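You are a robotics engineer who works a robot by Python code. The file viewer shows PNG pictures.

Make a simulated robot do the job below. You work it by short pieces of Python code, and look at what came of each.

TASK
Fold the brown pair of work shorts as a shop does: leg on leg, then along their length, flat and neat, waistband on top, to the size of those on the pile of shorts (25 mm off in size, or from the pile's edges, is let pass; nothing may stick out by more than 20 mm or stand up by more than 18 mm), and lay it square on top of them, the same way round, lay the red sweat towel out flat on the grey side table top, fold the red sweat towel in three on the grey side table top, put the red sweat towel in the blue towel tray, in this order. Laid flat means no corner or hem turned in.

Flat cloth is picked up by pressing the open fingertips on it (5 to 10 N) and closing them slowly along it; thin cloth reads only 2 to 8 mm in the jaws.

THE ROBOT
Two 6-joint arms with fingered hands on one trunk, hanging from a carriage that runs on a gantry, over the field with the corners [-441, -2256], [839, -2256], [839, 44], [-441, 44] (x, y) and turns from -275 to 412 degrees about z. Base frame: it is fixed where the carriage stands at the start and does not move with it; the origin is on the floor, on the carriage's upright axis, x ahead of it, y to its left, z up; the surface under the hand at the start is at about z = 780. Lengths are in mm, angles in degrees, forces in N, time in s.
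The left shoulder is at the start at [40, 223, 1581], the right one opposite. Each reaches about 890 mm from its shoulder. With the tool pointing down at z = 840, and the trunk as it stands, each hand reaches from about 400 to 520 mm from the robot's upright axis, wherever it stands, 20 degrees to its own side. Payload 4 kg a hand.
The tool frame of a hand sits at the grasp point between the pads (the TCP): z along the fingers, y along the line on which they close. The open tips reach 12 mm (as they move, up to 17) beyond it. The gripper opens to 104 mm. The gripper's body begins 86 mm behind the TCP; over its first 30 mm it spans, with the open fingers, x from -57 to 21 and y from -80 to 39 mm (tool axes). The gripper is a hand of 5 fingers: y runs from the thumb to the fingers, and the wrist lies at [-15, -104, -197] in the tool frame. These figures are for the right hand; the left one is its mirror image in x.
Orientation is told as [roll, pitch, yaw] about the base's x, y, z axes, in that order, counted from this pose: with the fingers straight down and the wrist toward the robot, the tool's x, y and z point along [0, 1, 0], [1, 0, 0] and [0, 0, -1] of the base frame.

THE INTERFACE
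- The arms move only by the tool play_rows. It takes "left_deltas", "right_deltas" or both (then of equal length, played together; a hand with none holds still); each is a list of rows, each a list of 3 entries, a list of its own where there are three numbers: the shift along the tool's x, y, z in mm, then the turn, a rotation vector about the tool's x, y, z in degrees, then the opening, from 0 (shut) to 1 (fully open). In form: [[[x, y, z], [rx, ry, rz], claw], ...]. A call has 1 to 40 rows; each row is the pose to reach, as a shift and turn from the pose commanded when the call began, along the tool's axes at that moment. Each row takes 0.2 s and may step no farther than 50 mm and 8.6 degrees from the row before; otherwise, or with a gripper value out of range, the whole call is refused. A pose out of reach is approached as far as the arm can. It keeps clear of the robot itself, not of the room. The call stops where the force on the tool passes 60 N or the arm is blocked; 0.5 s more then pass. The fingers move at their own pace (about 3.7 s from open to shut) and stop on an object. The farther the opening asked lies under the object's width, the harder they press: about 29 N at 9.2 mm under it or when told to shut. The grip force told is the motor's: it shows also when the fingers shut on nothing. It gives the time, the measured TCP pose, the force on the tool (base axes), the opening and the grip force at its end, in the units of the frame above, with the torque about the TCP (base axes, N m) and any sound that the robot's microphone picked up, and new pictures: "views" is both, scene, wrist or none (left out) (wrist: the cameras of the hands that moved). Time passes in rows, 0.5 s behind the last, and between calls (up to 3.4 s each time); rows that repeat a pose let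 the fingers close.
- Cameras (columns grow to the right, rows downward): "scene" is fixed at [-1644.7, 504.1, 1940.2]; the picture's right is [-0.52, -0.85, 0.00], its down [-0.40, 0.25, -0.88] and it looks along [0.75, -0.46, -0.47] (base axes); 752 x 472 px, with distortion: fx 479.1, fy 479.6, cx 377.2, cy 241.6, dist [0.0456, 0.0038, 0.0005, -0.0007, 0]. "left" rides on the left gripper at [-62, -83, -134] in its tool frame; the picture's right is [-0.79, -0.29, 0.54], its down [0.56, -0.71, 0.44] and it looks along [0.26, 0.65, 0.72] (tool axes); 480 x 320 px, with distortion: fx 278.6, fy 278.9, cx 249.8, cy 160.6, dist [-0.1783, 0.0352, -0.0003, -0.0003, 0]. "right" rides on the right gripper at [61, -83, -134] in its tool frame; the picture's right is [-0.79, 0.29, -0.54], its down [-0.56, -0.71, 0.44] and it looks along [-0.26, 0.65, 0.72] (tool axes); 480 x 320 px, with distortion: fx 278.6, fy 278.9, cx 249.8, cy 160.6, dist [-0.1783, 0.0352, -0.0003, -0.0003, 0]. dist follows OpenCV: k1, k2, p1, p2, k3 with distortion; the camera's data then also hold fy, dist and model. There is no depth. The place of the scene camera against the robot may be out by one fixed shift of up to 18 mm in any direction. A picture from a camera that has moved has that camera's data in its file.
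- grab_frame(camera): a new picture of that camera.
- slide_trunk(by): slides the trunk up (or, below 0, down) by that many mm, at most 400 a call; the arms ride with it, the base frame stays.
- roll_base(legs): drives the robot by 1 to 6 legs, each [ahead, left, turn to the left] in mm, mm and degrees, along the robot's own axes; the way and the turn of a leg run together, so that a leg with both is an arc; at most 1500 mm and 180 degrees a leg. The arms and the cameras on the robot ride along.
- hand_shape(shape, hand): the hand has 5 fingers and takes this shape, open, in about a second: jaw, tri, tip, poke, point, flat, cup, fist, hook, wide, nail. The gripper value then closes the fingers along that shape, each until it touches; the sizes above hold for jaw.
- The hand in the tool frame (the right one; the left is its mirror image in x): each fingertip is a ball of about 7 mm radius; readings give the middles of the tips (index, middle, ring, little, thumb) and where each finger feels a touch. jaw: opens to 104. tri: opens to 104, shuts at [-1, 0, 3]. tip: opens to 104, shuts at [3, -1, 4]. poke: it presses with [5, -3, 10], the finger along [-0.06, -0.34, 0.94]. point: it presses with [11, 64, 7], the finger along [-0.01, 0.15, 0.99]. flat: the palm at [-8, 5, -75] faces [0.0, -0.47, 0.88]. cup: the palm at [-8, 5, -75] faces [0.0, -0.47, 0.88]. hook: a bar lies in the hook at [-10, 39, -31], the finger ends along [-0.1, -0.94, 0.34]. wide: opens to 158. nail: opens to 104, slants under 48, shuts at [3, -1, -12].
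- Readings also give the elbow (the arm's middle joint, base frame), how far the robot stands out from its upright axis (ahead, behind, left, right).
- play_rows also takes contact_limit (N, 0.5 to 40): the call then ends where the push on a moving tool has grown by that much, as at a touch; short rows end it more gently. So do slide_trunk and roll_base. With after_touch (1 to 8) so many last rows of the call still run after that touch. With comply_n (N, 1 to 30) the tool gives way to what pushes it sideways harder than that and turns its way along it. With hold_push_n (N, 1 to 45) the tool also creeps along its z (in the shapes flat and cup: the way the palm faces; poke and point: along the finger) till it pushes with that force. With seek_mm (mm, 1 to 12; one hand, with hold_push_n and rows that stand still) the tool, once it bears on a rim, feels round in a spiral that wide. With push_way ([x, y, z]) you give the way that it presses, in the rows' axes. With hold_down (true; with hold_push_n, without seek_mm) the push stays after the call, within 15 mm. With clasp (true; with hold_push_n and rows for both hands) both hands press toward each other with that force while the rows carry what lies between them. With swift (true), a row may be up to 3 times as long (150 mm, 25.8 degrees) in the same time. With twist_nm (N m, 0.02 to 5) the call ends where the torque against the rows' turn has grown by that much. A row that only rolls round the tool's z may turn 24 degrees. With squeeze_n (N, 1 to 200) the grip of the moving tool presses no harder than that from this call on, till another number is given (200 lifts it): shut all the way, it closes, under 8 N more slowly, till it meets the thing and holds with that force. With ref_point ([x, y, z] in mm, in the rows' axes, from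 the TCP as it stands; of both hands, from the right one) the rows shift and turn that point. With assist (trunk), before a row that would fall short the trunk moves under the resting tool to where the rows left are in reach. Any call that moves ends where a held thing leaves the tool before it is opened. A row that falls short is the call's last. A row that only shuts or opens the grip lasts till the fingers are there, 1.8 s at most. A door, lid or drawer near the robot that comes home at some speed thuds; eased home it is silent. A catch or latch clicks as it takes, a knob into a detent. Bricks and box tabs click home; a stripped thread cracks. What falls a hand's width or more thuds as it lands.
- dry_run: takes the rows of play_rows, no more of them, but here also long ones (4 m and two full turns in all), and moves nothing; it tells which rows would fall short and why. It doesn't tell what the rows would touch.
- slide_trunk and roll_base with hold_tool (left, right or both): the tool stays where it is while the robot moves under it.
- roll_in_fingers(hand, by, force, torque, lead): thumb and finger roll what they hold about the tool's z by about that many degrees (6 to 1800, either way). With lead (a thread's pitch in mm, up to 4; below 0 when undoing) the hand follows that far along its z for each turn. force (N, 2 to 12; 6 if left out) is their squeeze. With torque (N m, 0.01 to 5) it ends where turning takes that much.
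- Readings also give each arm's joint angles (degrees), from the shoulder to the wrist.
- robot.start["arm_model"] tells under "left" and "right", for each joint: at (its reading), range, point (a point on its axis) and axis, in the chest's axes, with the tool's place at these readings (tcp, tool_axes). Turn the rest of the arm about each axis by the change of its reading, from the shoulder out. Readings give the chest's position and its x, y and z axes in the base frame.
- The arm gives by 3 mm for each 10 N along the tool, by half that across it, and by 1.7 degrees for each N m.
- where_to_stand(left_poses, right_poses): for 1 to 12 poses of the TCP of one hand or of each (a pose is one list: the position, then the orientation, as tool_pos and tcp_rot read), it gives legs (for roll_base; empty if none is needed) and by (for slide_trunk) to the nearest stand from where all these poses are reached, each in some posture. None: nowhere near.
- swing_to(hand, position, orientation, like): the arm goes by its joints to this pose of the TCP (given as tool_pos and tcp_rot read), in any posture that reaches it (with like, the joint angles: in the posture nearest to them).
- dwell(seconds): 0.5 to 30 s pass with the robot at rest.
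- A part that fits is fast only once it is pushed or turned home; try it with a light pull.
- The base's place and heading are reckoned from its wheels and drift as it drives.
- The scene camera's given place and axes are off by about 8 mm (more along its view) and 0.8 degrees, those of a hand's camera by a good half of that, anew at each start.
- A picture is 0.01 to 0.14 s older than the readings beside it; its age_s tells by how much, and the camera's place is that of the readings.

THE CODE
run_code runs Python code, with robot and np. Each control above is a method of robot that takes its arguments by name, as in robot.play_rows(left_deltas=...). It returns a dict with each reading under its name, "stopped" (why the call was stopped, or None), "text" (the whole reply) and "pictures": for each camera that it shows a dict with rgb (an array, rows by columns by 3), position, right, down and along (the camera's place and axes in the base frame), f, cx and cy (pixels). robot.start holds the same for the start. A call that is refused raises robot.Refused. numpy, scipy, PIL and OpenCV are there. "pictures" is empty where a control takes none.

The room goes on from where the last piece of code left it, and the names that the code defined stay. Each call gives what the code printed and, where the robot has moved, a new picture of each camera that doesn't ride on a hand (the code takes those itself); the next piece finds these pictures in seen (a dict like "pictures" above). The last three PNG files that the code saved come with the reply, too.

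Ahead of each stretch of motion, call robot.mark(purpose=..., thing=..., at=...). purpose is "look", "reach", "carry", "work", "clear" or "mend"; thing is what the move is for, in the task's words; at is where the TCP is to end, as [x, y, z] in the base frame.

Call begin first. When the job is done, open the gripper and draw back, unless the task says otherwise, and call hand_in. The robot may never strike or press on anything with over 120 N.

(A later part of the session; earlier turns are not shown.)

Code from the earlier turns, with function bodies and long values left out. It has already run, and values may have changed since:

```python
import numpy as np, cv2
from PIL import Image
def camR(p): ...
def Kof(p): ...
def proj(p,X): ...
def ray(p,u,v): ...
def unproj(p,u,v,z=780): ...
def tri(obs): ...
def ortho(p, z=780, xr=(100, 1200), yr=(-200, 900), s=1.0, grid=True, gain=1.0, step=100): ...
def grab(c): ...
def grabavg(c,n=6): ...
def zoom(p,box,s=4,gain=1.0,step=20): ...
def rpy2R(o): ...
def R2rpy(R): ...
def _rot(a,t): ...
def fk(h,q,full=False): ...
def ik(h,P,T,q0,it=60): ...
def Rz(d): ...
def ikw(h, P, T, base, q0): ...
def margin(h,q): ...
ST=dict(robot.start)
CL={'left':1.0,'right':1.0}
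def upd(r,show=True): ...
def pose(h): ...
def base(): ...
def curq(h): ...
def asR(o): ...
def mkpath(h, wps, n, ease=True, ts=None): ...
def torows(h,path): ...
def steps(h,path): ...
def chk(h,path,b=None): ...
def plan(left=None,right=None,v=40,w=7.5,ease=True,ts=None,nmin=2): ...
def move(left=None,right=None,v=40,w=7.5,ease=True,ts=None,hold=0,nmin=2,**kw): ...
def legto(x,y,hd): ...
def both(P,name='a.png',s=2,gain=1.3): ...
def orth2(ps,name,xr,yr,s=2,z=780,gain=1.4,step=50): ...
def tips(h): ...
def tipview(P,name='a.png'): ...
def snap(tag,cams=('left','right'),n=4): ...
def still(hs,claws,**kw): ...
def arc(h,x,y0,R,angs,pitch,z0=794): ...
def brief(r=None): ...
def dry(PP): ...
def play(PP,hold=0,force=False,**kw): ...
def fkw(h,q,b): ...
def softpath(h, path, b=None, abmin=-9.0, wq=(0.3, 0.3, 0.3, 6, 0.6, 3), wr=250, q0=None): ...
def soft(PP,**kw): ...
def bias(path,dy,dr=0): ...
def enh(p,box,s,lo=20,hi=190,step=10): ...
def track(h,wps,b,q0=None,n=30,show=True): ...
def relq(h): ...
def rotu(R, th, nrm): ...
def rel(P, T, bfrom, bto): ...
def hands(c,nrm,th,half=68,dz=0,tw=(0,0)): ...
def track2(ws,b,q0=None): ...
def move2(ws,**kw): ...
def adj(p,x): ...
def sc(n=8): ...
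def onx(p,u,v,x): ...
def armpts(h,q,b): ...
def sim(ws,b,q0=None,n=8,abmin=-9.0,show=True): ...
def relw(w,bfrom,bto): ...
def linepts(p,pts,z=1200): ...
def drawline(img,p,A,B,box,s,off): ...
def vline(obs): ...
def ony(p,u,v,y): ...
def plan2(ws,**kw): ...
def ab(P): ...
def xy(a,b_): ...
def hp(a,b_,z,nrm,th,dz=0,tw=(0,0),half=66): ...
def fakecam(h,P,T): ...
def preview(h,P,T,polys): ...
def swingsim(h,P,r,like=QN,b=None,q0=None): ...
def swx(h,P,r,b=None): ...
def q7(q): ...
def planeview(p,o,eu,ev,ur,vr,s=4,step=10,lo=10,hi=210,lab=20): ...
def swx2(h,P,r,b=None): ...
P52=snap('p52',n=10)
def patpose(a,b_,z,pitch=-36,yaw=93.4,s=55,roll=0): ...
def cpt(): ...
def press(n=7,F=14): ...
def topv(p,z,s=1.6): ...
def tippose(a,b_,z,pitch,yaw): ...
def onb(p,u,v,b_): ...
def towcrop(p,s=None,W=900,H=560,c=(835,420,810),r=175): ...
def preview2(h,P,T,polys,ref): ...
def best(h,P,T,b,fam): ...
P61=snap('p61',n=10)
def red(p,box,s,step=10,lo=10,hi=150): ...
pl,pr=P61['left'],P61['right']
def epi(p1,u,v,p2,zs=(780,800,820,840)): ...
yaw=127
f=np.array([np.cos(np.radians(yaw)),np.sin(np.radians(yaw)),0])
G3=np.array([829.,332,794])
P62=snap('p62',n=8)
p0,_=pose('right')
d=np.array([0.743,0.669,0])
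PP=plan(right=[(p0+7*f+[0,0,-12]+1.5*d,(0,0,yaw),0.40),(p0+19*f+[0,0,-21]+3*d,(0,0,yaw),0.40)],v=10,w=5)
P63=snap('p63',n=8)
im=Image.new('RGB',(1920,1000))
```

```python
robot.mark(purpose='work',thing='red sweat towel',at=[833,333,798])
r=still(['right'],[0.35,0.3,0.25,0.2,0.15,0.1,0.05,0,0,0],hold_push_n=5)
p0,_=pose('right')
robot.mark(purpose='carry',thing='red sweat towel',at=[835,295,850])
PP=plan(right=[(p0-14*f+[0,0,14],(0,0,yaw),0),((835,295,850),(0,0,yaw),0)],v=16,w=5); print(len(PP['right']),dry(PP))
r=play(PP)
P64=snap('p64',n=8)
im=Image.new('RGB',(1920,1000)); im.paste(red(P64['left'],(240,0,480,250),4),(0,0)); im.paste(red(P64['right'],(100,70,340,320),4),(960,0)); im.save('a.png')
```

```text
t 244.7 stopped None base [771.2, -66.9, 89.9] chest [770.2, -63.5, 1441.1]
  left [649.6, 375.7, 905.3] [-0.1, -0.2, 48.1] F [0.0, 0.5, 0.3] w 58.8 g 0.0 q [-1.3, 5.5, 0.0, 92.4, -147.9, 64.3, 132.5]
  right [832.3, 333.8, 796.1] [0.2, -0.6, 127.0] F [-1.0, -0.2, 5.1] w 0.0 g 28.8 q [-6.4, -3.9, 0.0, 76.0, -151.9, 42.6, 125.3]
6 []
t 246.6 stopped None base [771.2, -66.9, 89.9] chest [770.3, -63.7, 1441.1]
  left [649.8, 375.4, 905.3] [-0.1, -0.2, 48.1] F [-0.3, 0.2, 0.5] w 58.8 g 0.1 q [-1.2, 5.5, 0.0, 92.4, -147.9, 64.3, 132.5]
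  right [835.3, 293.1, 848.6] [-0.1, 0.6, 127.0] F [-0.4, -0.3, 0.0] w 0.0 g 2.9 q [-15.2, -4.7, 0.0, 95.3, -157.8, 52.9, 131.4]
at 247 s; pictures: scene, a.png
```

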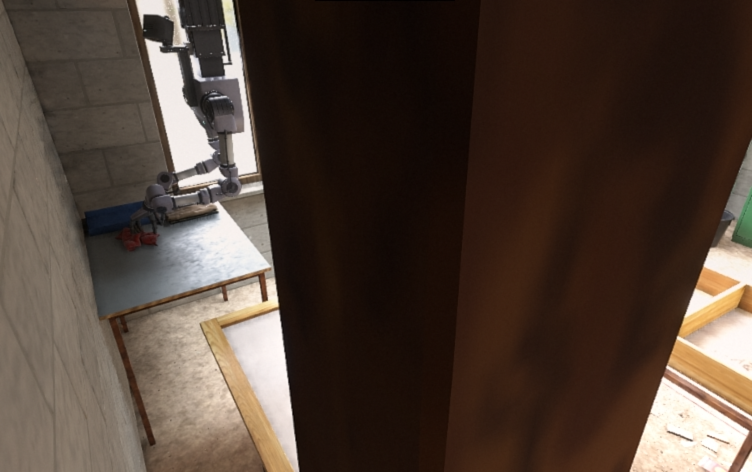

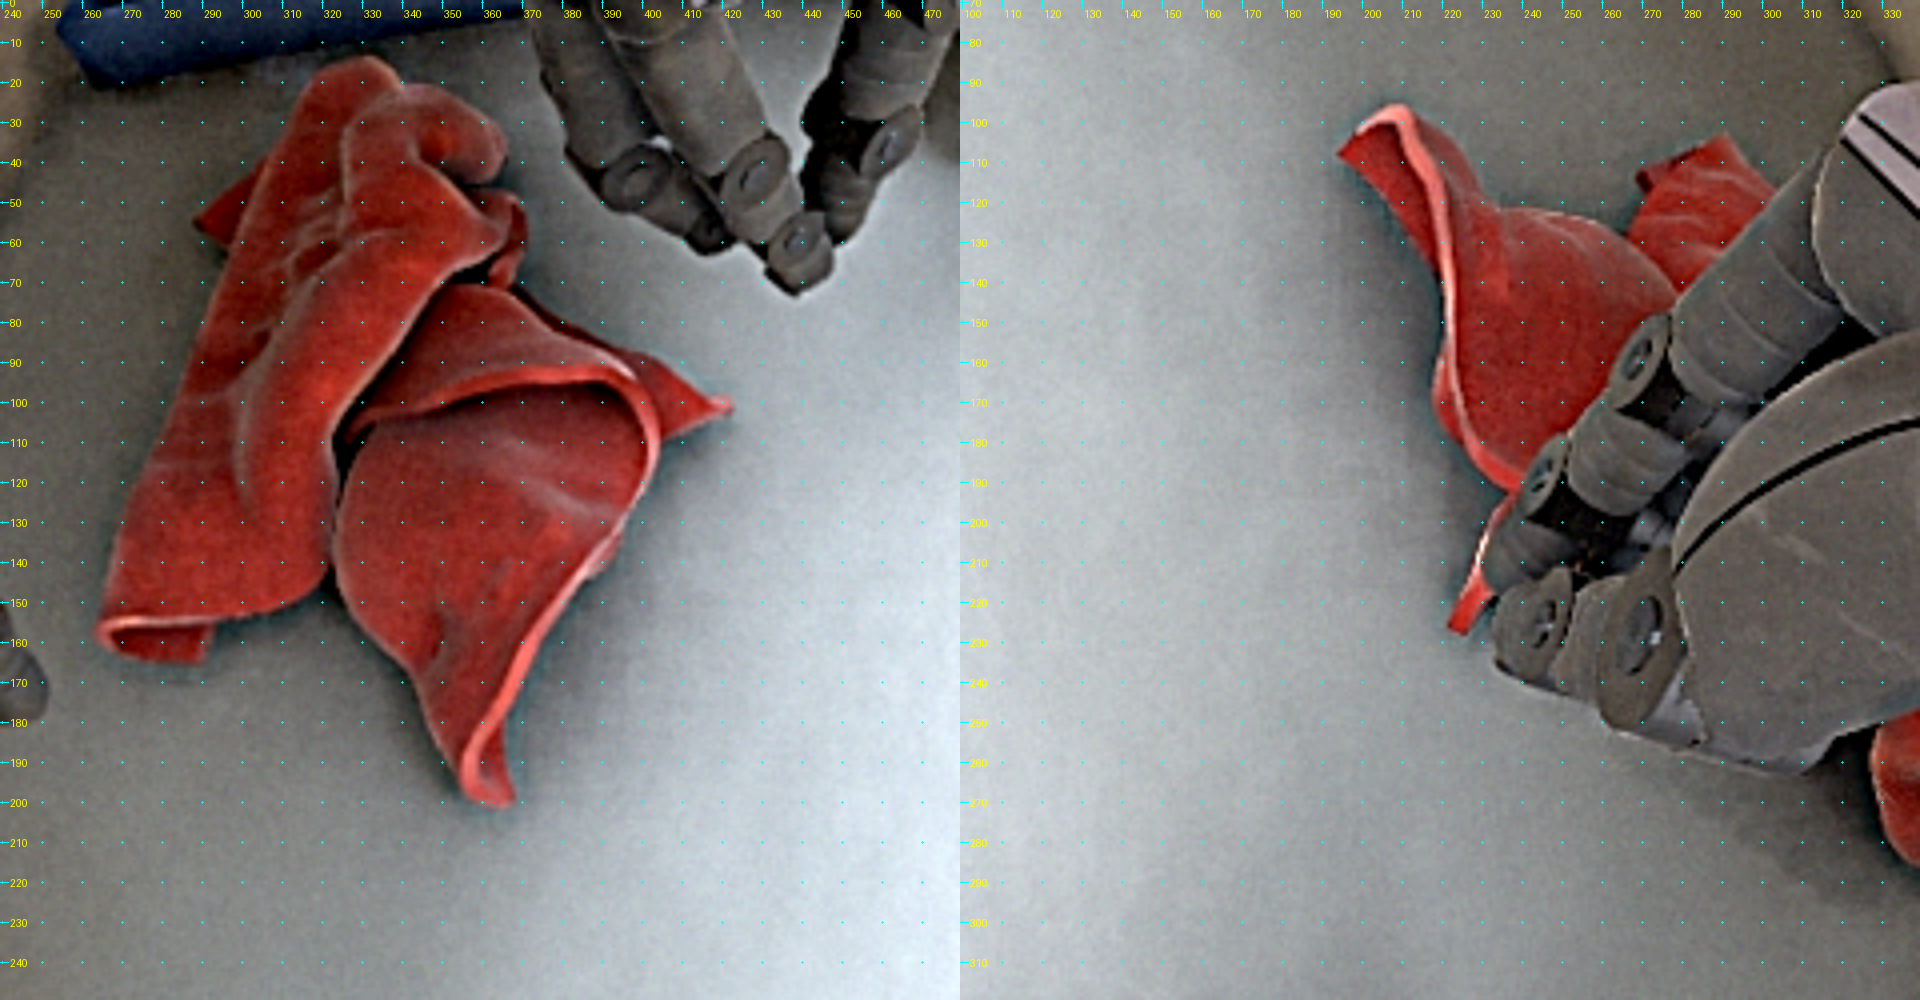

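```python
pl,pr=P64['left'],P64['right']
for nm,l,r_ in [('C3',(422,101),(223,227)),('C4',(368,200),(194,108)),('C4 loop',(355,192),(208,96))]:
    X,e=tri([(pl,*l),(pr,*r_)]); print(nm,X.round(),e)
for nm,l in [('C3 short hem',(405,109)),('long hem',(400,88)),('long hem',(372,72)),('arch',(402,108)),('arch',(393,93))]:
    print(nm,epi(pl,*l,pr),unproj(pl,*l,785).round(),unproj(pl,*l,805).round())
im=Image.new('RGB',(1920,1000)); im.paste(red(P64['left'],(350,40,446,140),10),(0,0)); im.paste(red(P64['right'],(190,150,286,250),10),(960,0)); im.save('a.png')
print(ST['right_fingertips'])
S=sc(12); enh(S,(105,210,175,260),16,10,200).save('b.png')
```

```text
C3 [834. 319. 777.] [array([0.3, 0.3]), array([ 0.5, -0. ])]
C4 [717. 346. 777.] [array([-0.1, -0. ]), array([-0.1, -0. ])]
C4 loop [716. 355. 795.] [array([0.1, 0.1]), array([ 0.2, -0. ])]
C3 short hem [(780, [232.0, 206.0]), (800, [232.0, 185.0]), (820, [232.0, 162.0]), (840, [232.0, 135.0])] [817. 333. 785.] [803. 328. 805.]
long hem [(780, [254.0, 229.0]), (800, [254.0, 209.0]), (820, [253.0, 185.0]), (840, [253.0, 158.0])] [844. 343. 785.] [828. 337. 805.]
long hem [(780, [292.0, 235.0]), (800, [291.0, 217.0]), (820, [290.0, 195.0]), (840, [289.0, 170.0])] [867. 380. 785.] [849. 371. 805.]
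arch [(780, [235.0, 205.0]), (800, [235.0, 185.0]), (820, [235.0, 162.0]), (840, [235.0, 135.0])] [818. 336. 785.] [804. 331. 805.]
arch [(780, [255.0, 219.0]), (800, [255.0, 199.0]), (820, [255.0, 177.0]), (840, [254.0, 150.0])] [837. 349. 785.] [822. 343. 805.]
[[5.4, 5.8, 5.4], [-9.6, 4.0, 3.4], [-26.5, 4.4, 0.0], [-44.4, 4.9, -12.1], [-0.5, -4.8, 2.9]]
at 247 s; pictures: a.png, b.png
```

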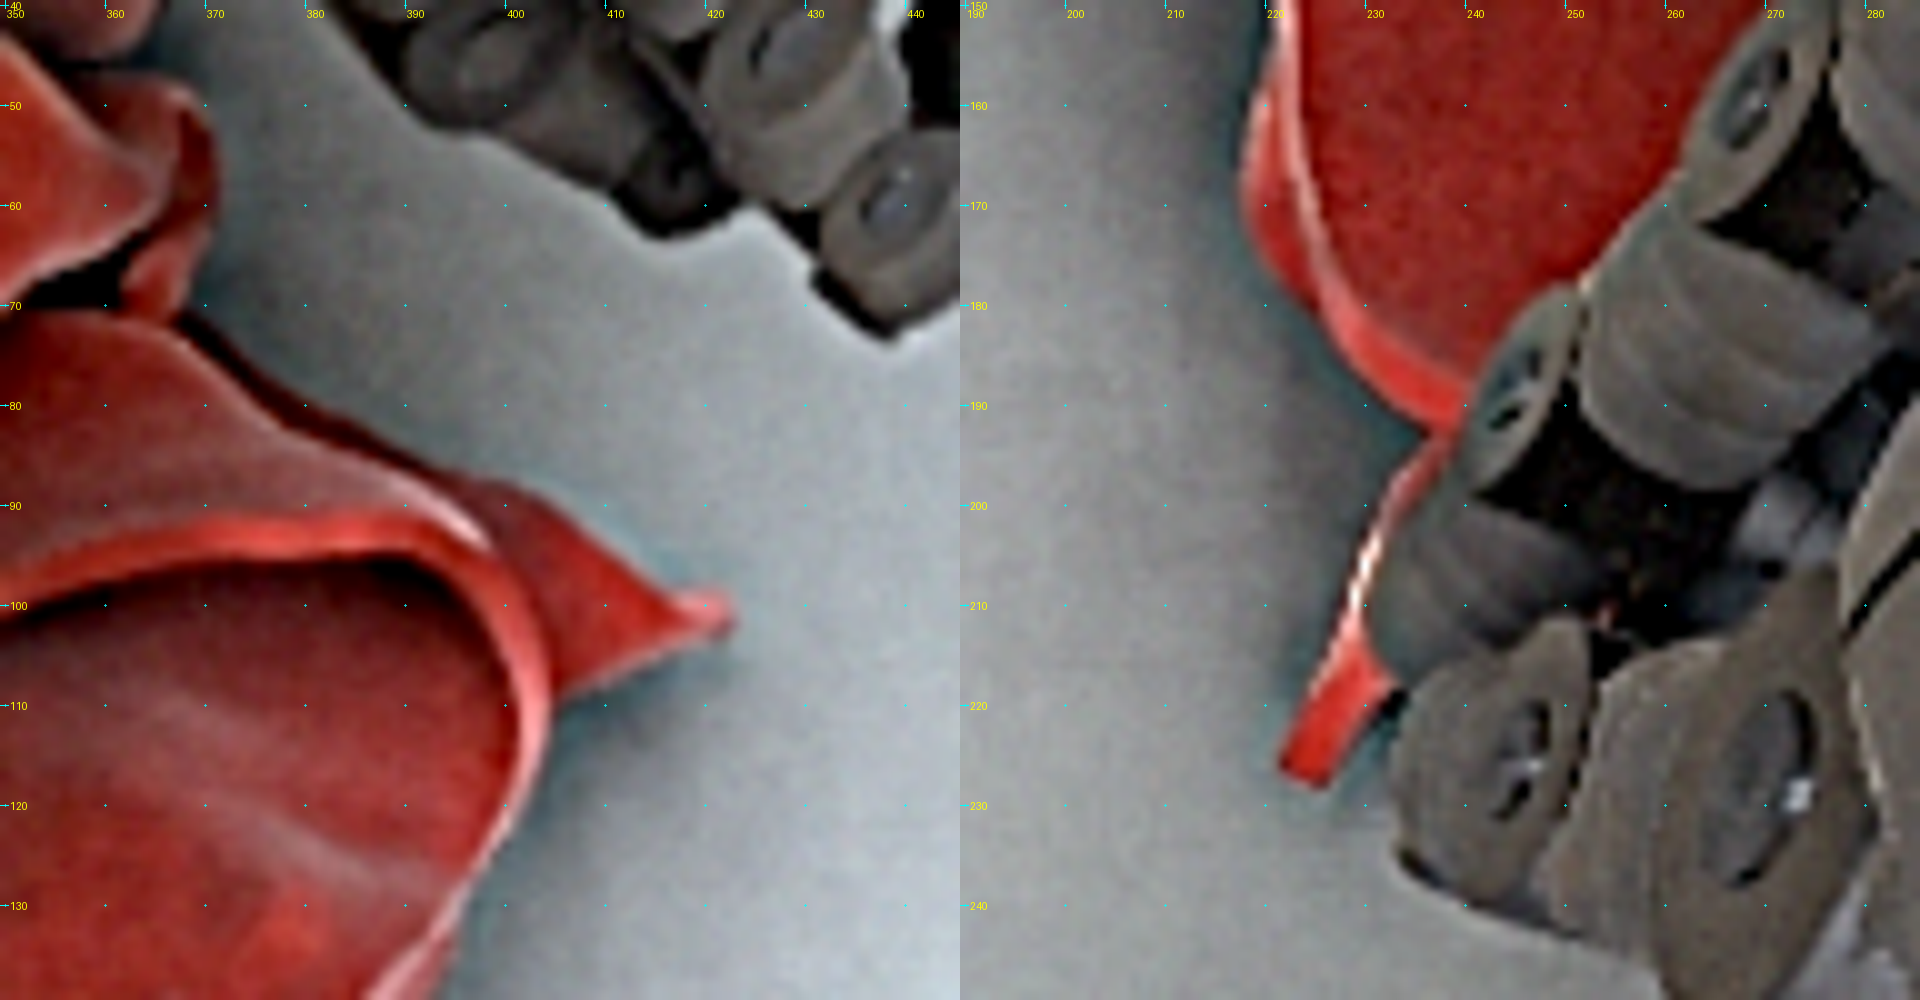

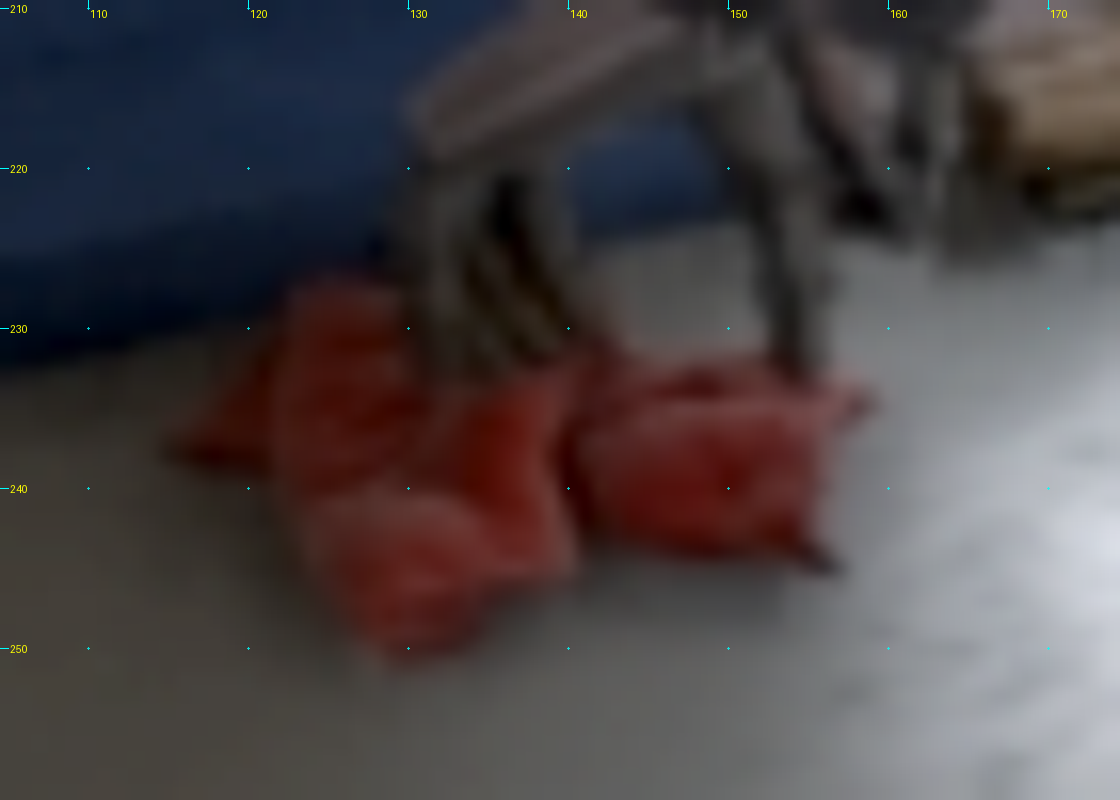

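```python
def curve3(p1,c1,p2,c2):
    c2=np.array(c2,float); C=np.vstack([np.linspace(c2[i],c2[i+1],30) for i in range(len(c2)-1)]); out=[]
    for u,v in c1:
        zs=np.arange(770,1300,1.) if p1['position'][2]>1320 else None
        d=ray(p1,u,v); ts=np.arange(80,900,1.); X=np.array(p1['position'])+ts[:,None]*d; uv=proj(p2,X)
        D=np.linalg.norm(uv[:,None]-C[None],axis=2).min(1); i=D.argmin(); out.append((X[i].round().tolist(),round(D[i],1)))
    return out
print('top hem',curve3(pl,[(355,190),(360,178),(367,163),(378,149),(389,137),(400,118)],pr,[(208,96),(213,108),(218,124),(221,142),(222,160),(224,175),(230,187),(238,192)]))
print('back foot',[unproj(pl,*uv,787).round() for uv in ((349,188),(345,175),(341,166),(330,155),(324,140))])
print('back foot r',[unproj(pr,*uv,790).round() for uv in ((213,98),(222,108),(232,121),(250,123))])
print('short hem',[unproj(pl,*uv,783).round() for uv in ((368,200),(366,185),(367,172))],[unproj(pr,*uv,780).round() for uv in ((194,108),(205,120),(217,134))])
im=Image.new('RGB',(1920,1000)); im.paste(red(P64['left'],(315,110,411,210),10),(0,0)); im.paste(red(P64['right'],(180,85,276,185),10),(960,0)); im.save('a.png')
```

```text
top hem [([719.0, 356.0, 792.0], np.float64(0.1)), ([732.0, 356.0, 791.0], np.float64(0.2)), ([752.0, 356.0, 783.0], np.float64(0.2)), ([770.0, 350.0, 780.0], np.float64(0.0)), ([782.0, 341.0, 786.0], np.float64(0.1)), ([803.0, 334.0, 789.0], np.float64(0.2))]
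back foot [array([721., 365., 787.]), array([734., 373., 787.]), array([742., 380., 787.]), array([753., 396., 787.]), array([769., 409., 787.])]
back foot r [array([716., 364., 790.]), array([729., 368., 790.]), array([745., 372., 790.]), array([751., 394., 790.])]
short hem [array([715., 345., 783.]), array([729., 351., 783.]), array([743., 354., 783.])] [array([719., 344., 780.]), array([734., 350., 780.]), array([751., 356., 780.])]
at 247 s; pictures: a.png
```

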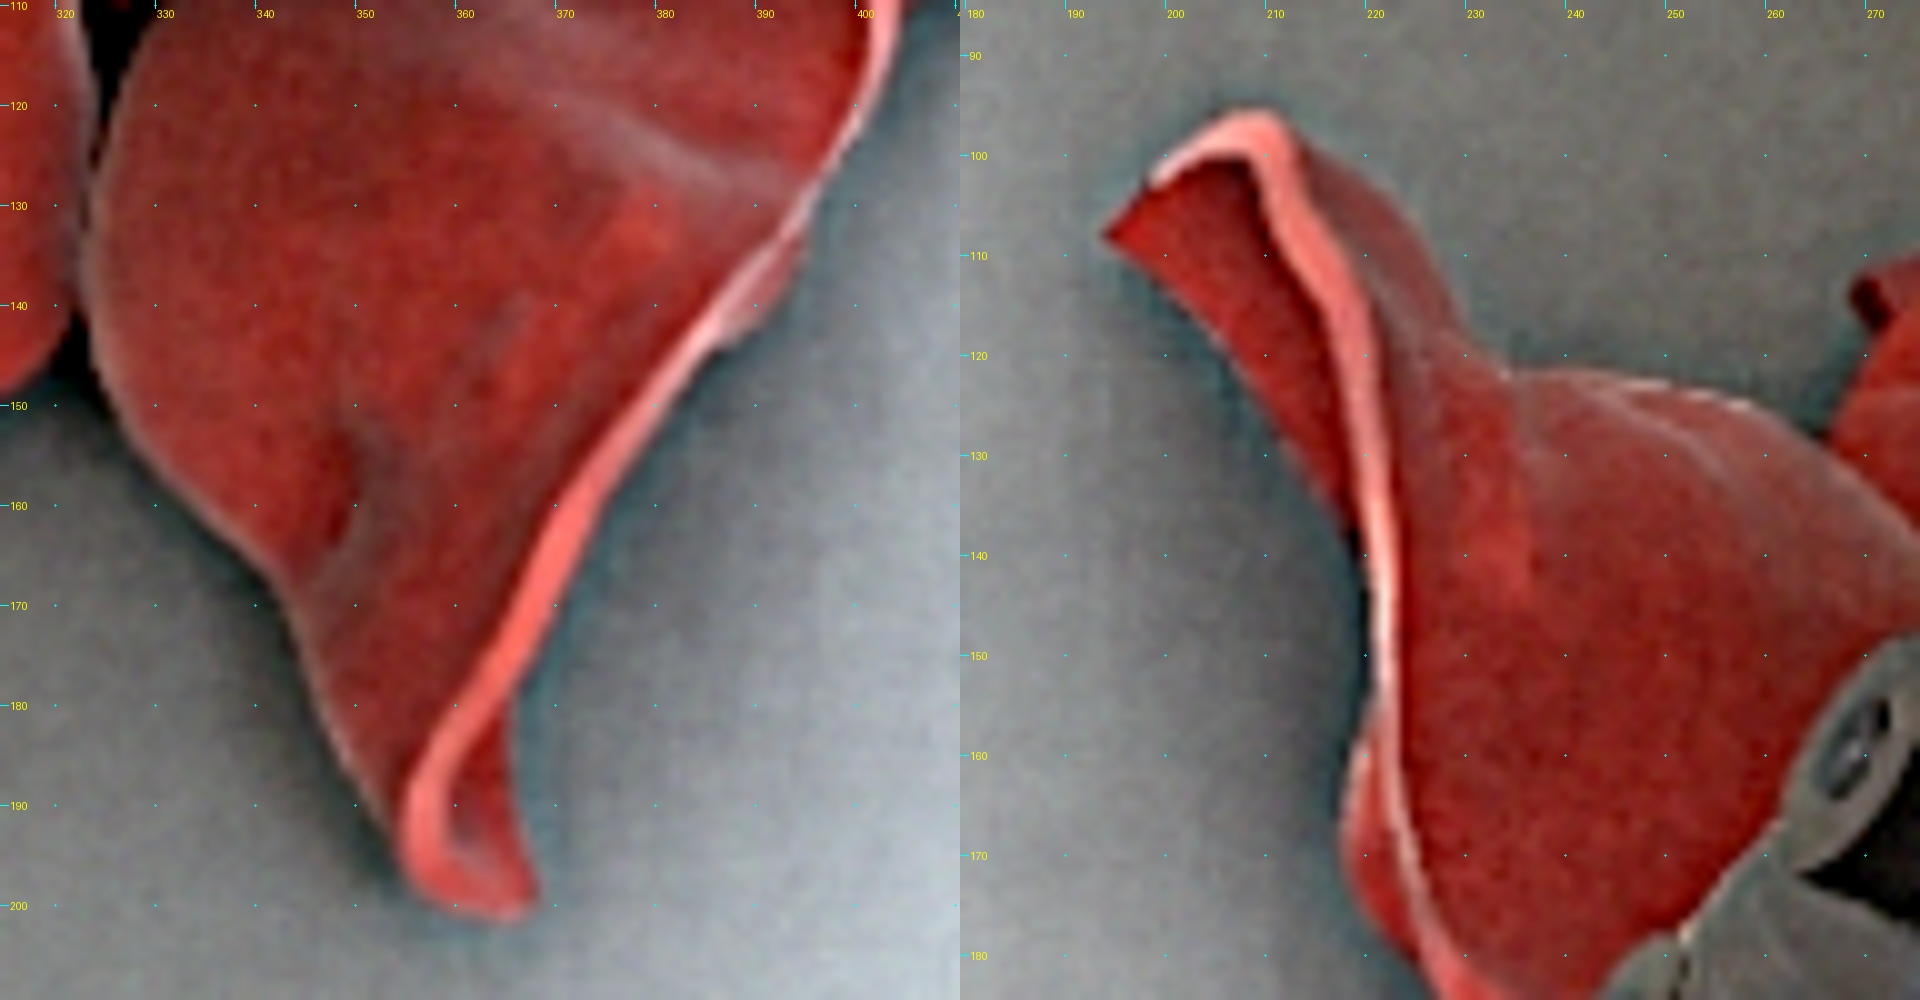

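```python
yawL=62; fL=np.array([np.cos(np.radians(yawL)),np.sin(np.radians(yawL)),0]); G4=np.array([729.,359,795])
robot.mark(purpose='mend',thing='red sweat towel',at=[float(x) for x in G4])
PP=plan(left=[(G4+[-6,0,48],(0,0,yawL),0.38),(G4,(0,0,yawL),0.38)],v=22,w=5); print(len(PP['left']),dry(PP),chk('left',PP['left']))
q=track('left',[(G4,(0,0,yawL))],base())
if not dry(PP):
    r=play(PP); print(tips('left').round())
    P65=snap('p65',n=8)
    im=Image.new('RGB',(1920,1000)); im.paste(red(P65['left'],(180,110,340,275),6),(0,0)); im.paste(red(P65['right'],(130,20,290,185),6),(960,0)); im.save('a.png')
```

```text
9 [] (0, np.float64(10.6))
left [729. 359. 795.] [ 0.  0. 62.] q [  -3.4   -7.7   73.8 -163.7   39.   139.5] err 0.1 min|q5| 39 minab -8 dq 1
t 248.9 stopped None base [771.2, -66.9, 89.9] chest [770.2, -63.6, 1441.2]
  left [728.4, 360.1, 795.5] [0.2, -0.3, 62.0] F [-0.3, 0.4, 3.4] w 40.4 g 0.1 q [-3.4, -7.8, 0.0, 73.7, -163.6, 38.6, 139.2]
  right [835.1, 293.3, 848.4] [0.0, 0.6, 127.0] F [-0.7, 0.0, -0.6] w 0.0 g 3.0 q [-15.1, -4.7, 0.0, 95.2, -157.8, 52.8, 131.4]
[[747. 379. 791.]
 [732. 389. 792.]
 [717. 398. 794.]
 [698. 408. 808.]
 [715. 335. 792.]]
at 249 s; pictures: scene, a.png
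```

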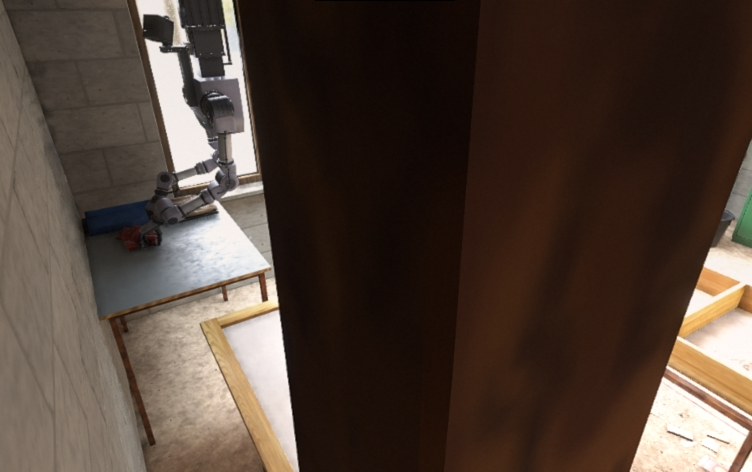

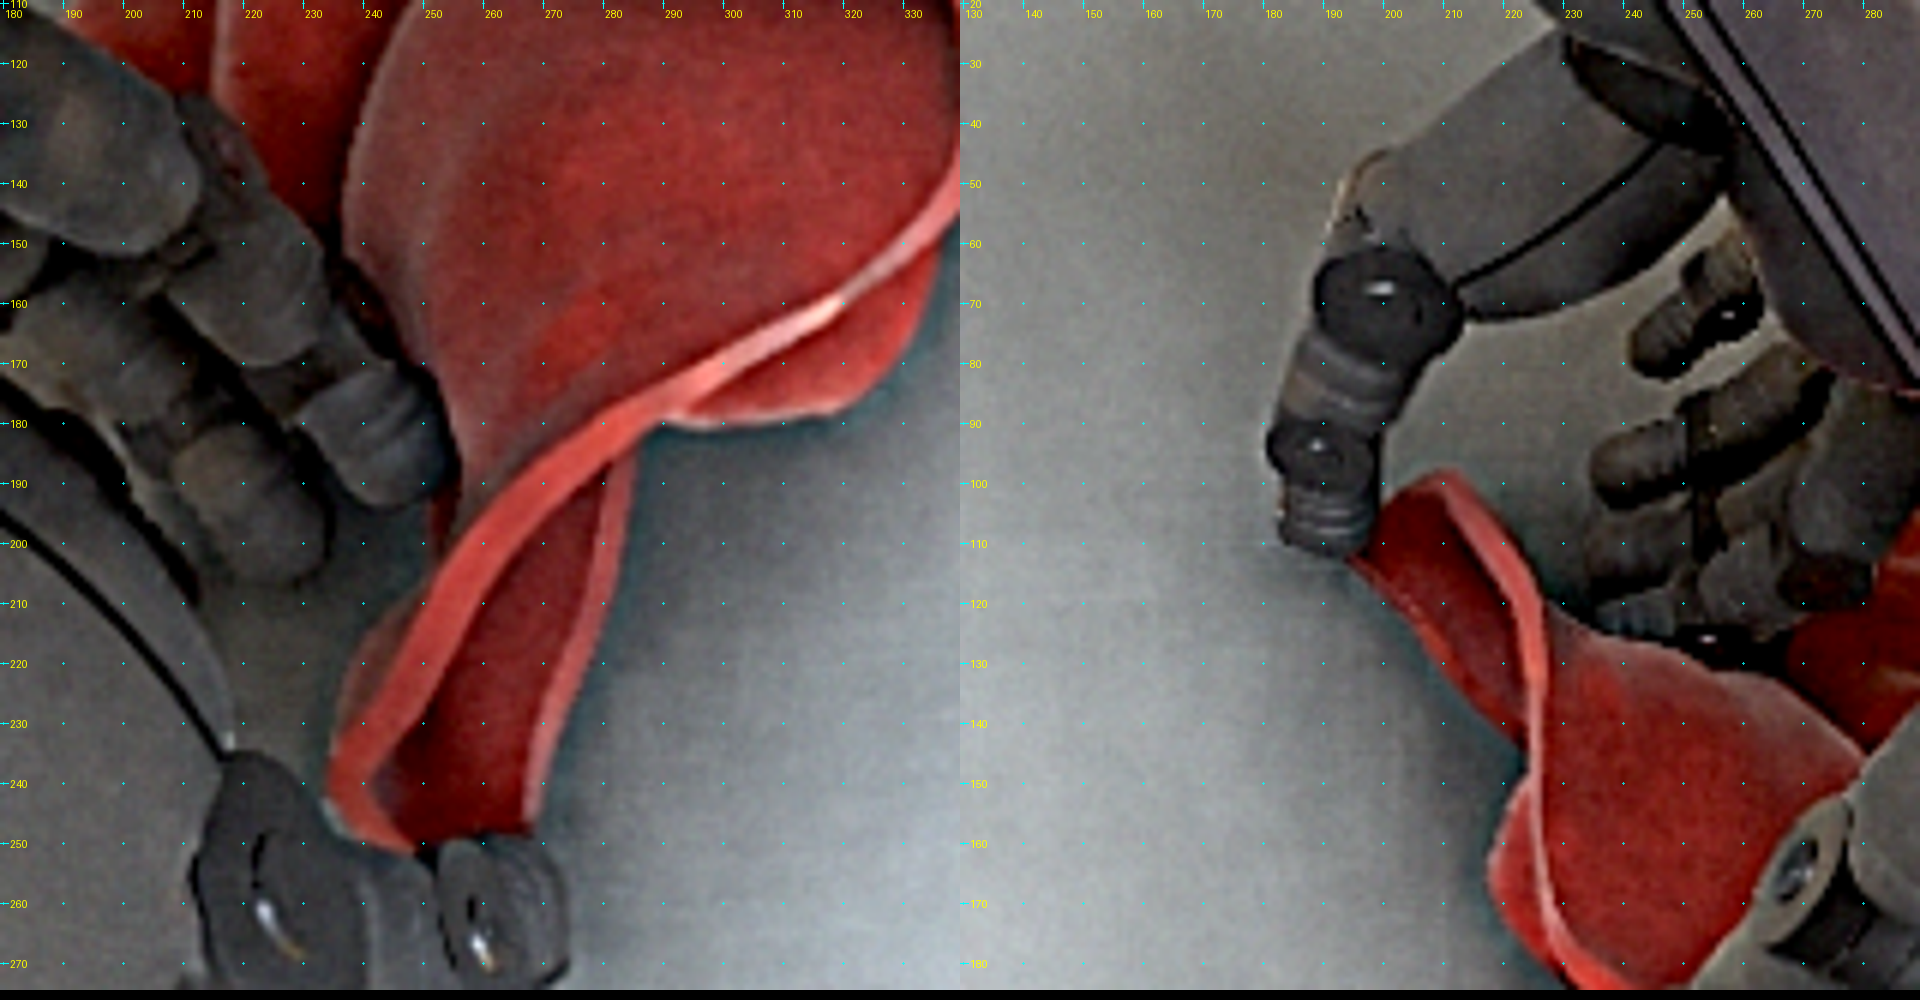

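```python
rows=[]; _,R_=pose('left')
for i,c in enumerate([0.33,0.28,0.23,0.18,0.13,0.08,0.03,0,0]):
    s=min(1,(i+1)/4); rows.append([[float(x) for x in R_.T@(np.array([4,-2,0.])*s)],[0,0,0],c])
r=upd(robot.play_rows(left_deltas=rows)); CL['left']=0
P66=snap('p66',n=6)
p0,_=pose('left')
robot.mark(purpose='carry',thing='red sweat towel',at=[715,335,850])
PP=plan(left=[(p0+[-3,-4,18],(0,0,59),0),((715,335,850),(0,0,54),0)],v=16,w=5); print(len(PP['left']),dry(PP))
r=play(PP)
P67=snap('p67',n=6)
im=Image.new('RGB',(1920,1900)); im.paste(red(P66['left'],(180,120,340,280),6),(0,0)); im.paste(red(P66['right'],(130,20,290,180),6),(960,0))
im.paste(red(P67['left'],(180,80,420,320),4),(0,960)); im.paste(red(P67['right'],(90,0,330,240),4),(960,960)); im.save('a.png')
```

```text
t 251.3 stopped None base [771.2, -66.9, 89.9] chest [770.3, -63.5, 1441.1]
  left [732.3, 357.8, 795.3] [0.2, -0.3, 62.1] F [-0.2, 0.8, 4.5] w 6.8 g 29.2 q [-3.7, -8.3, 0.0, 73.9, -164.1, 38.4, 139.3]
  right [835.2, 293.5, 848.5] [0.0, 0.6, 127.0] F [-0.9, -0.4, -0.3] w 0.0 g 2.1 q [-15.1, -4.7, 0.0, 95.2, -157.8, 52.9, 131.4]
6 []
t 253.0 stopped None base [771.2, -66.9, 89.9] chest [770.4, -63.7, 1441.1]
  left [715.8, 334.6, 849.8] [0.0, 0.3, 54.1] F [0.1, 0.7, 0.3] w 3.2 g 29.5 q [-8.6, -6.1, 0.0, 89.6, -160.0, 52.9, 133.4]
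  right [835.4, 293.2, 848.4] [0.0, 0.6, 127.0] F [-0.5, -0.2, -0.3] w 0.0 g 2.9 q [-15.1, -4.7, 0.0, 95.2, -157.8, 52.9, 131.4]
at 253 s; pictures: scene, a.png
```

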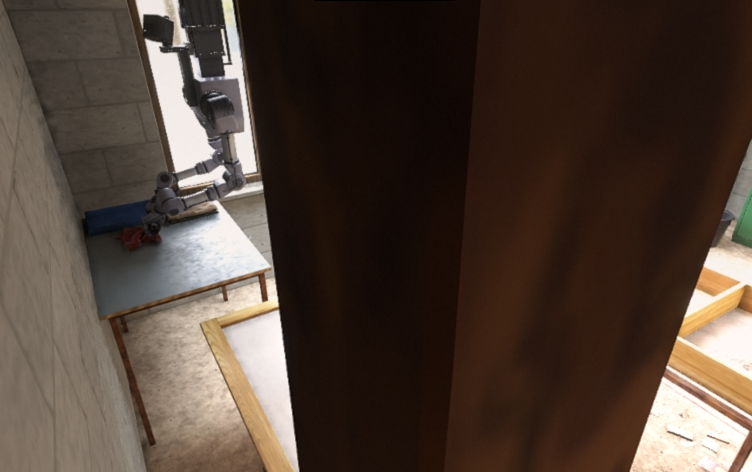

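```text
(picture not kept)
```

```python
b=base()
for P,r_ in [((660,300,1130),(0,0,50)),((660,300,1130),(0,-15,50)),((660,300,1200),(0,-20,50)),((660,300,1300),(0,-25,50))]:
    track('left',[(P,r_)],b)
HANG=[(660,300,1130),(600,300,790),(760,340,790)]; HANG2=[(670,200,880),(660,300,1130),(670,400,880)]
cands=[('right',(880,250,930),(0,-35,150)),('right',(860,280,940),(20,-35,145)),('right',(860,280,940),(35,-20,135)),('right',(850,290,930),(50,-10,120))]
im=Image.new('RGB',(1920,1280))
for k,(h,P,r_) in enumerate(cands):
    track(h,[(P,r_)],b); print('   z',asR(r_)[:,2].round(2),'y',asR(r_)[:,1].round(2))
    im.paste(preview2(h,P,r_,[HANG,HANG2],P52),((k%2)*960,(k//2)*640))
im.save('a.png')
```

```text
left [ 660.  300. 1130.] [ 0.  0. 50.] q [   3.5    9.   135.3 -148.2  104.3  159.6] err 0.2 min|q5| 55 minab -6 dq 2
left [ 660.  300. 1130.] [  0. -15.  50.] q [  -7.1   21.   136.7 -136.9   76.6  162.6] err 0.2 min|q5| 54 minab -6 dq 2
left [ 660.  300. 1200.] [  0. -20.  50.] q [   1.5   28.5  142.8 -131.    78.9  172. ] err 10.7 min|q5| 54 minab -6 dq 3
left [ 660.  300. 1300.] [  0. -25.  50.] q [  22.1   33.8  144.  -121.    88.   172. ] err 64.7 min|q5| 55 minab -6 dq 3
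right [880. 250. 930.] [  0. -35. 150.] q [-24.   11.6  91.4 -85.5  55.9  74.3] err 0.2 min|q5| 48 minab -4 dq 3
   z [-0.5  0.3 -0.8] y [-0.7  0.4  0.6]
right [860. 280. 940.] [ 20. -35. 145.] q [-11.6  10.6  81.4 -88.6  69.3  90.9] err 0.2 min|q5| 53 minab -4 dq 3
   z [-0.6  0.  -0.8] y [-0.7  0.5  0.6]
right [860. 280. 940.] [ 35. -20. 135.] q [ -8.4  11.6  82.6 -98.9  71.9 116.8] err 0.1 min|q5| 54 minab -4 dq 2
   z [-0.6 -0.2 -0.8] y [-0.7  0.7  0.3]
right [850. 290. 930.] [ 50. -10. 120.] q [ -7.3   9.9  77.5 -98.   68.4 132.7] err 0.1 min|q5| 54 minab -4 dq 2
   z [-0.7 -0.3 -0.6] y [-0.5  0.8  0.2]
at 253 s; pictures: a.png
```

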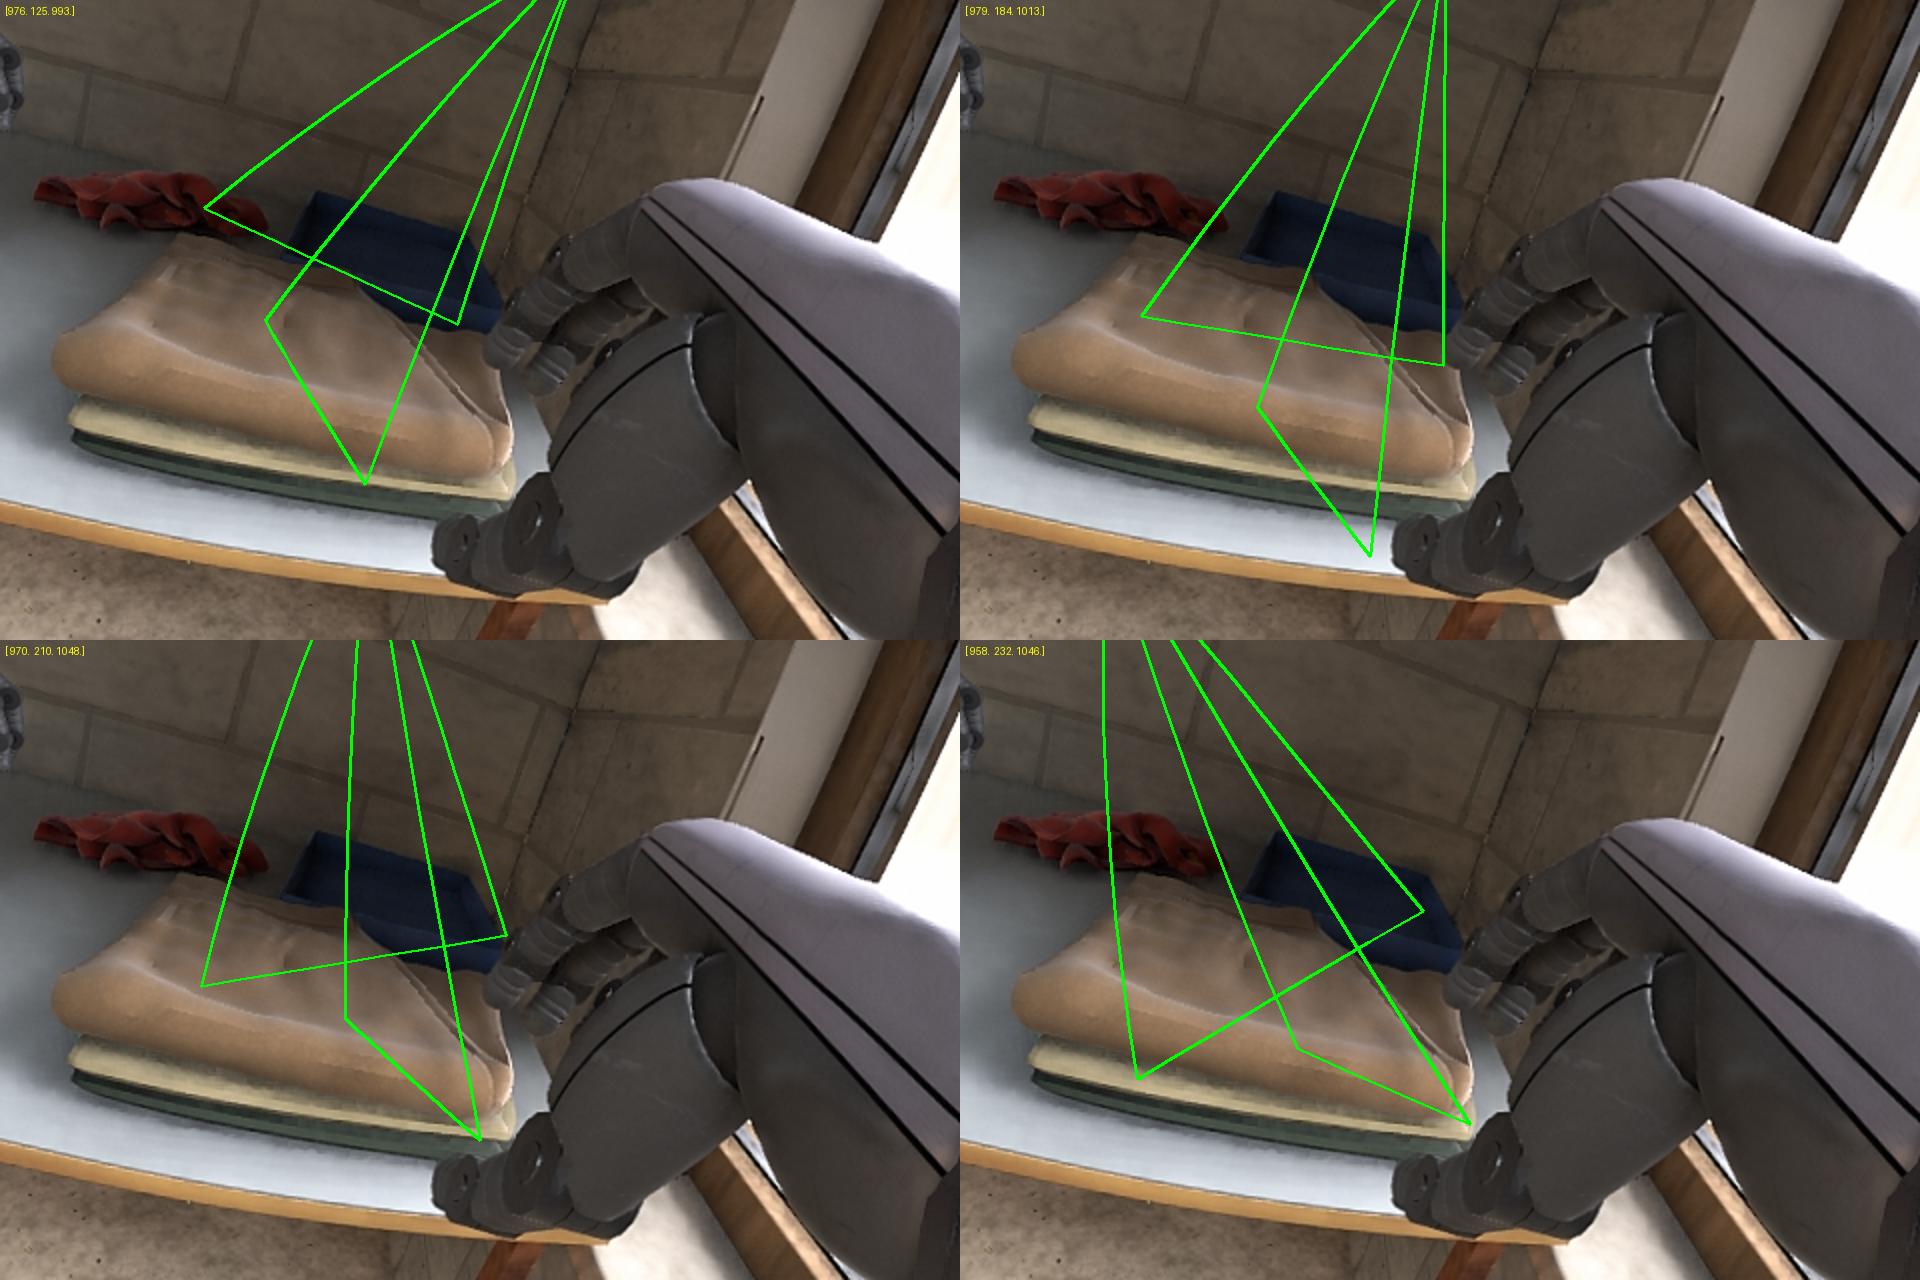

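```python
robot.mark(purpose='carry',thing='red sweat towel',at=[660,310,975])
PP=plan(left=[((660,310,975),(0,-4,52),0)],right=[((885,270,905),(0,-15,138),0.55)],v=22,w=5); print(len(PP['left']),dry(PP))
r=play(PP)
P68=snap('p68',n=8); both(P68,'b.png',gain=1.6)
```

```text
9 []
t 255.3 stopped None base [771.2, -66.9, 89.9] chest [770.3, -63.8, 1441.1]
  left [659.2, 309.9, 974.8] [-0.1, -3.7, 51.9] F [-0.1, 0.5, 0.1] w 1.2 g 28.9 q [-13.0, 7.0, 0.0, 116.0, -149.3, 69.3, 143.3]
  right [885.7, 270.3, 904.2] [-0.1, -15.2, 138.4] F [-0.4, 0.0, -0.7] w 49.2 g 0.1 q [-22.3, 10.2, 0.0, 100.0, -120.3, 48.3, 108.7]
at 256 s; pictures: scene, b.png
```

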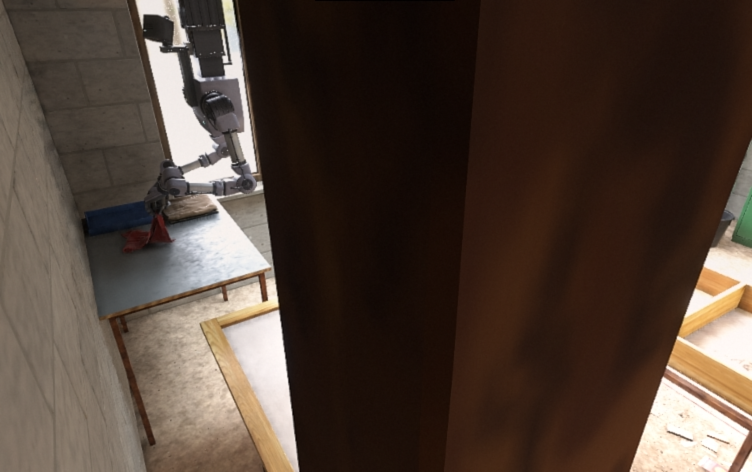

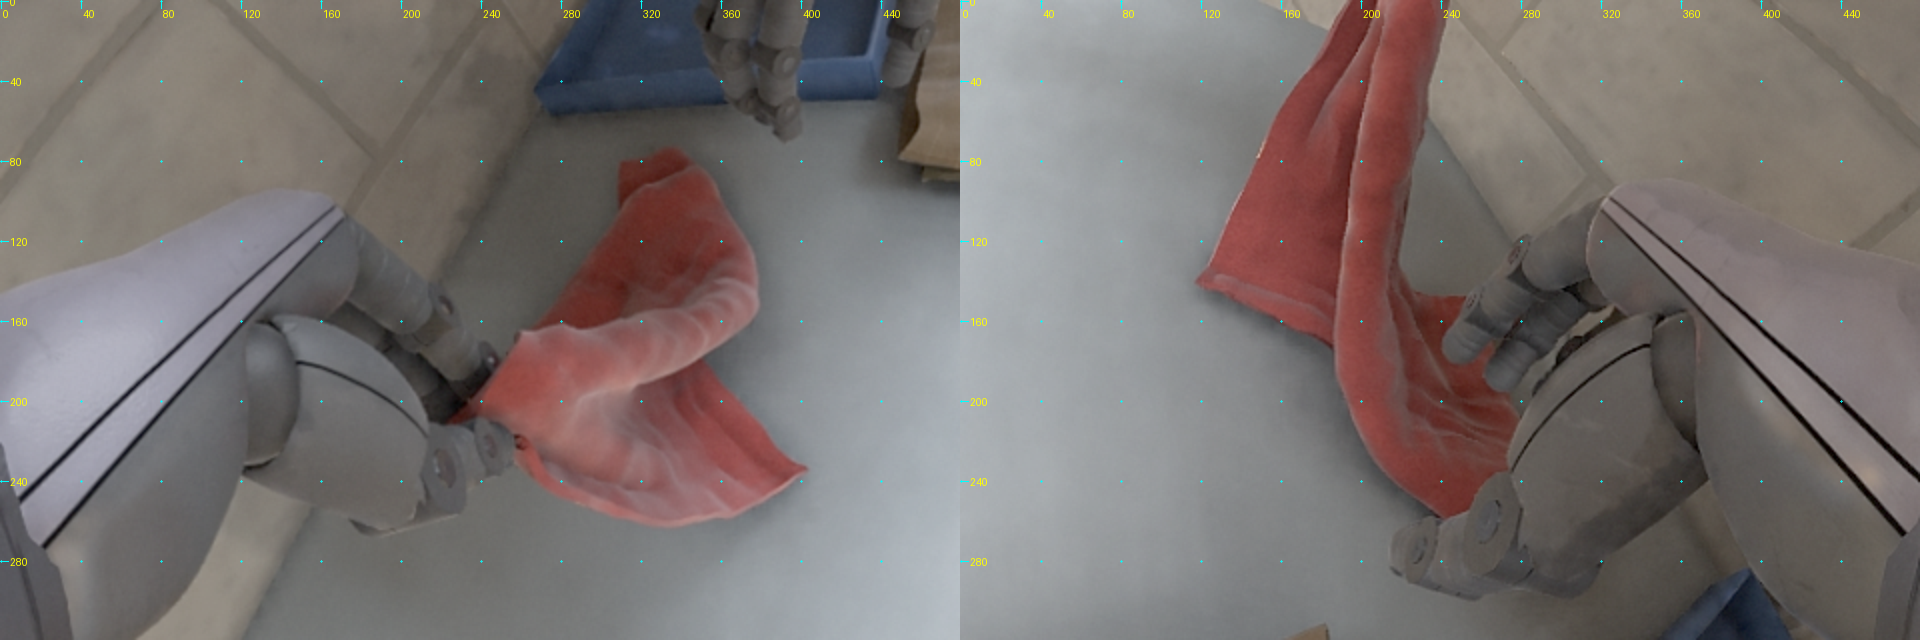

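```python
pl,pr=P68['left'],P68['right']
X,e=tri([(pl,403,234),(pr,117,141)]); print('C3',X.round(),e, np.linalg.norm(X-pose('left')[0]))
print('long hem',curve3(pl,[(395,228),(380,213),(365,196),(352,182)],pr,[(117,141),(140,150),(160,160),(187,172)]))
print('short hem',curve3(pl,[(395,241),(380,252),(365,257),(340,262),(315,261),(290,252),(268,238)],pr,[(117,141),(126,132),(137,105),(149,77),(160,55),(178,25),(190,0)]))
im=Image.new('RGB',(1920,1200)); im.paste(red(pl,(220,60,420,290),4.8,hi=190),(0,0)); im.paste(red(pr,(100,0,300,250),4.8,hi=190),(960,0)); im.save('a.png')
S=sc(12); enh(S,(105,195,195,265),14,10,200).save('b.png')
```

```text
C3 [727. 263. 784.] [array([0.3, 0.2]), array([0.4, 0. ])] 207.33899461896587
long hem [([730.0, 274.0, 783.0], np.float64(0.2)), ([742.0, 296.0, 784.0], np.float64(0.1)), ([756.0, 321.0, 784.0], np.float64(0.4)), ([769.0, 343.0, 787.0], np.float64(2.7))]
short hem [([717.0, 270.0, 780.0], np.float64(0.2)), ([701.0, 283.0, 774.0], np.float64(0.1)), ([687.0, 288.0, 802.0], np.float64(0.1)), ([669.0, 293.0, 848.0], np.float64(0.1)), ([659.0, 298.0, 886.0], np.float64(0.3)), ([656.0, 297.0, 930.0], np.float64(0.3)), ([658.0, 311.0, 942.0], np.float64(14.8))]
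at 256 s; pictures: a.png, b.png
```

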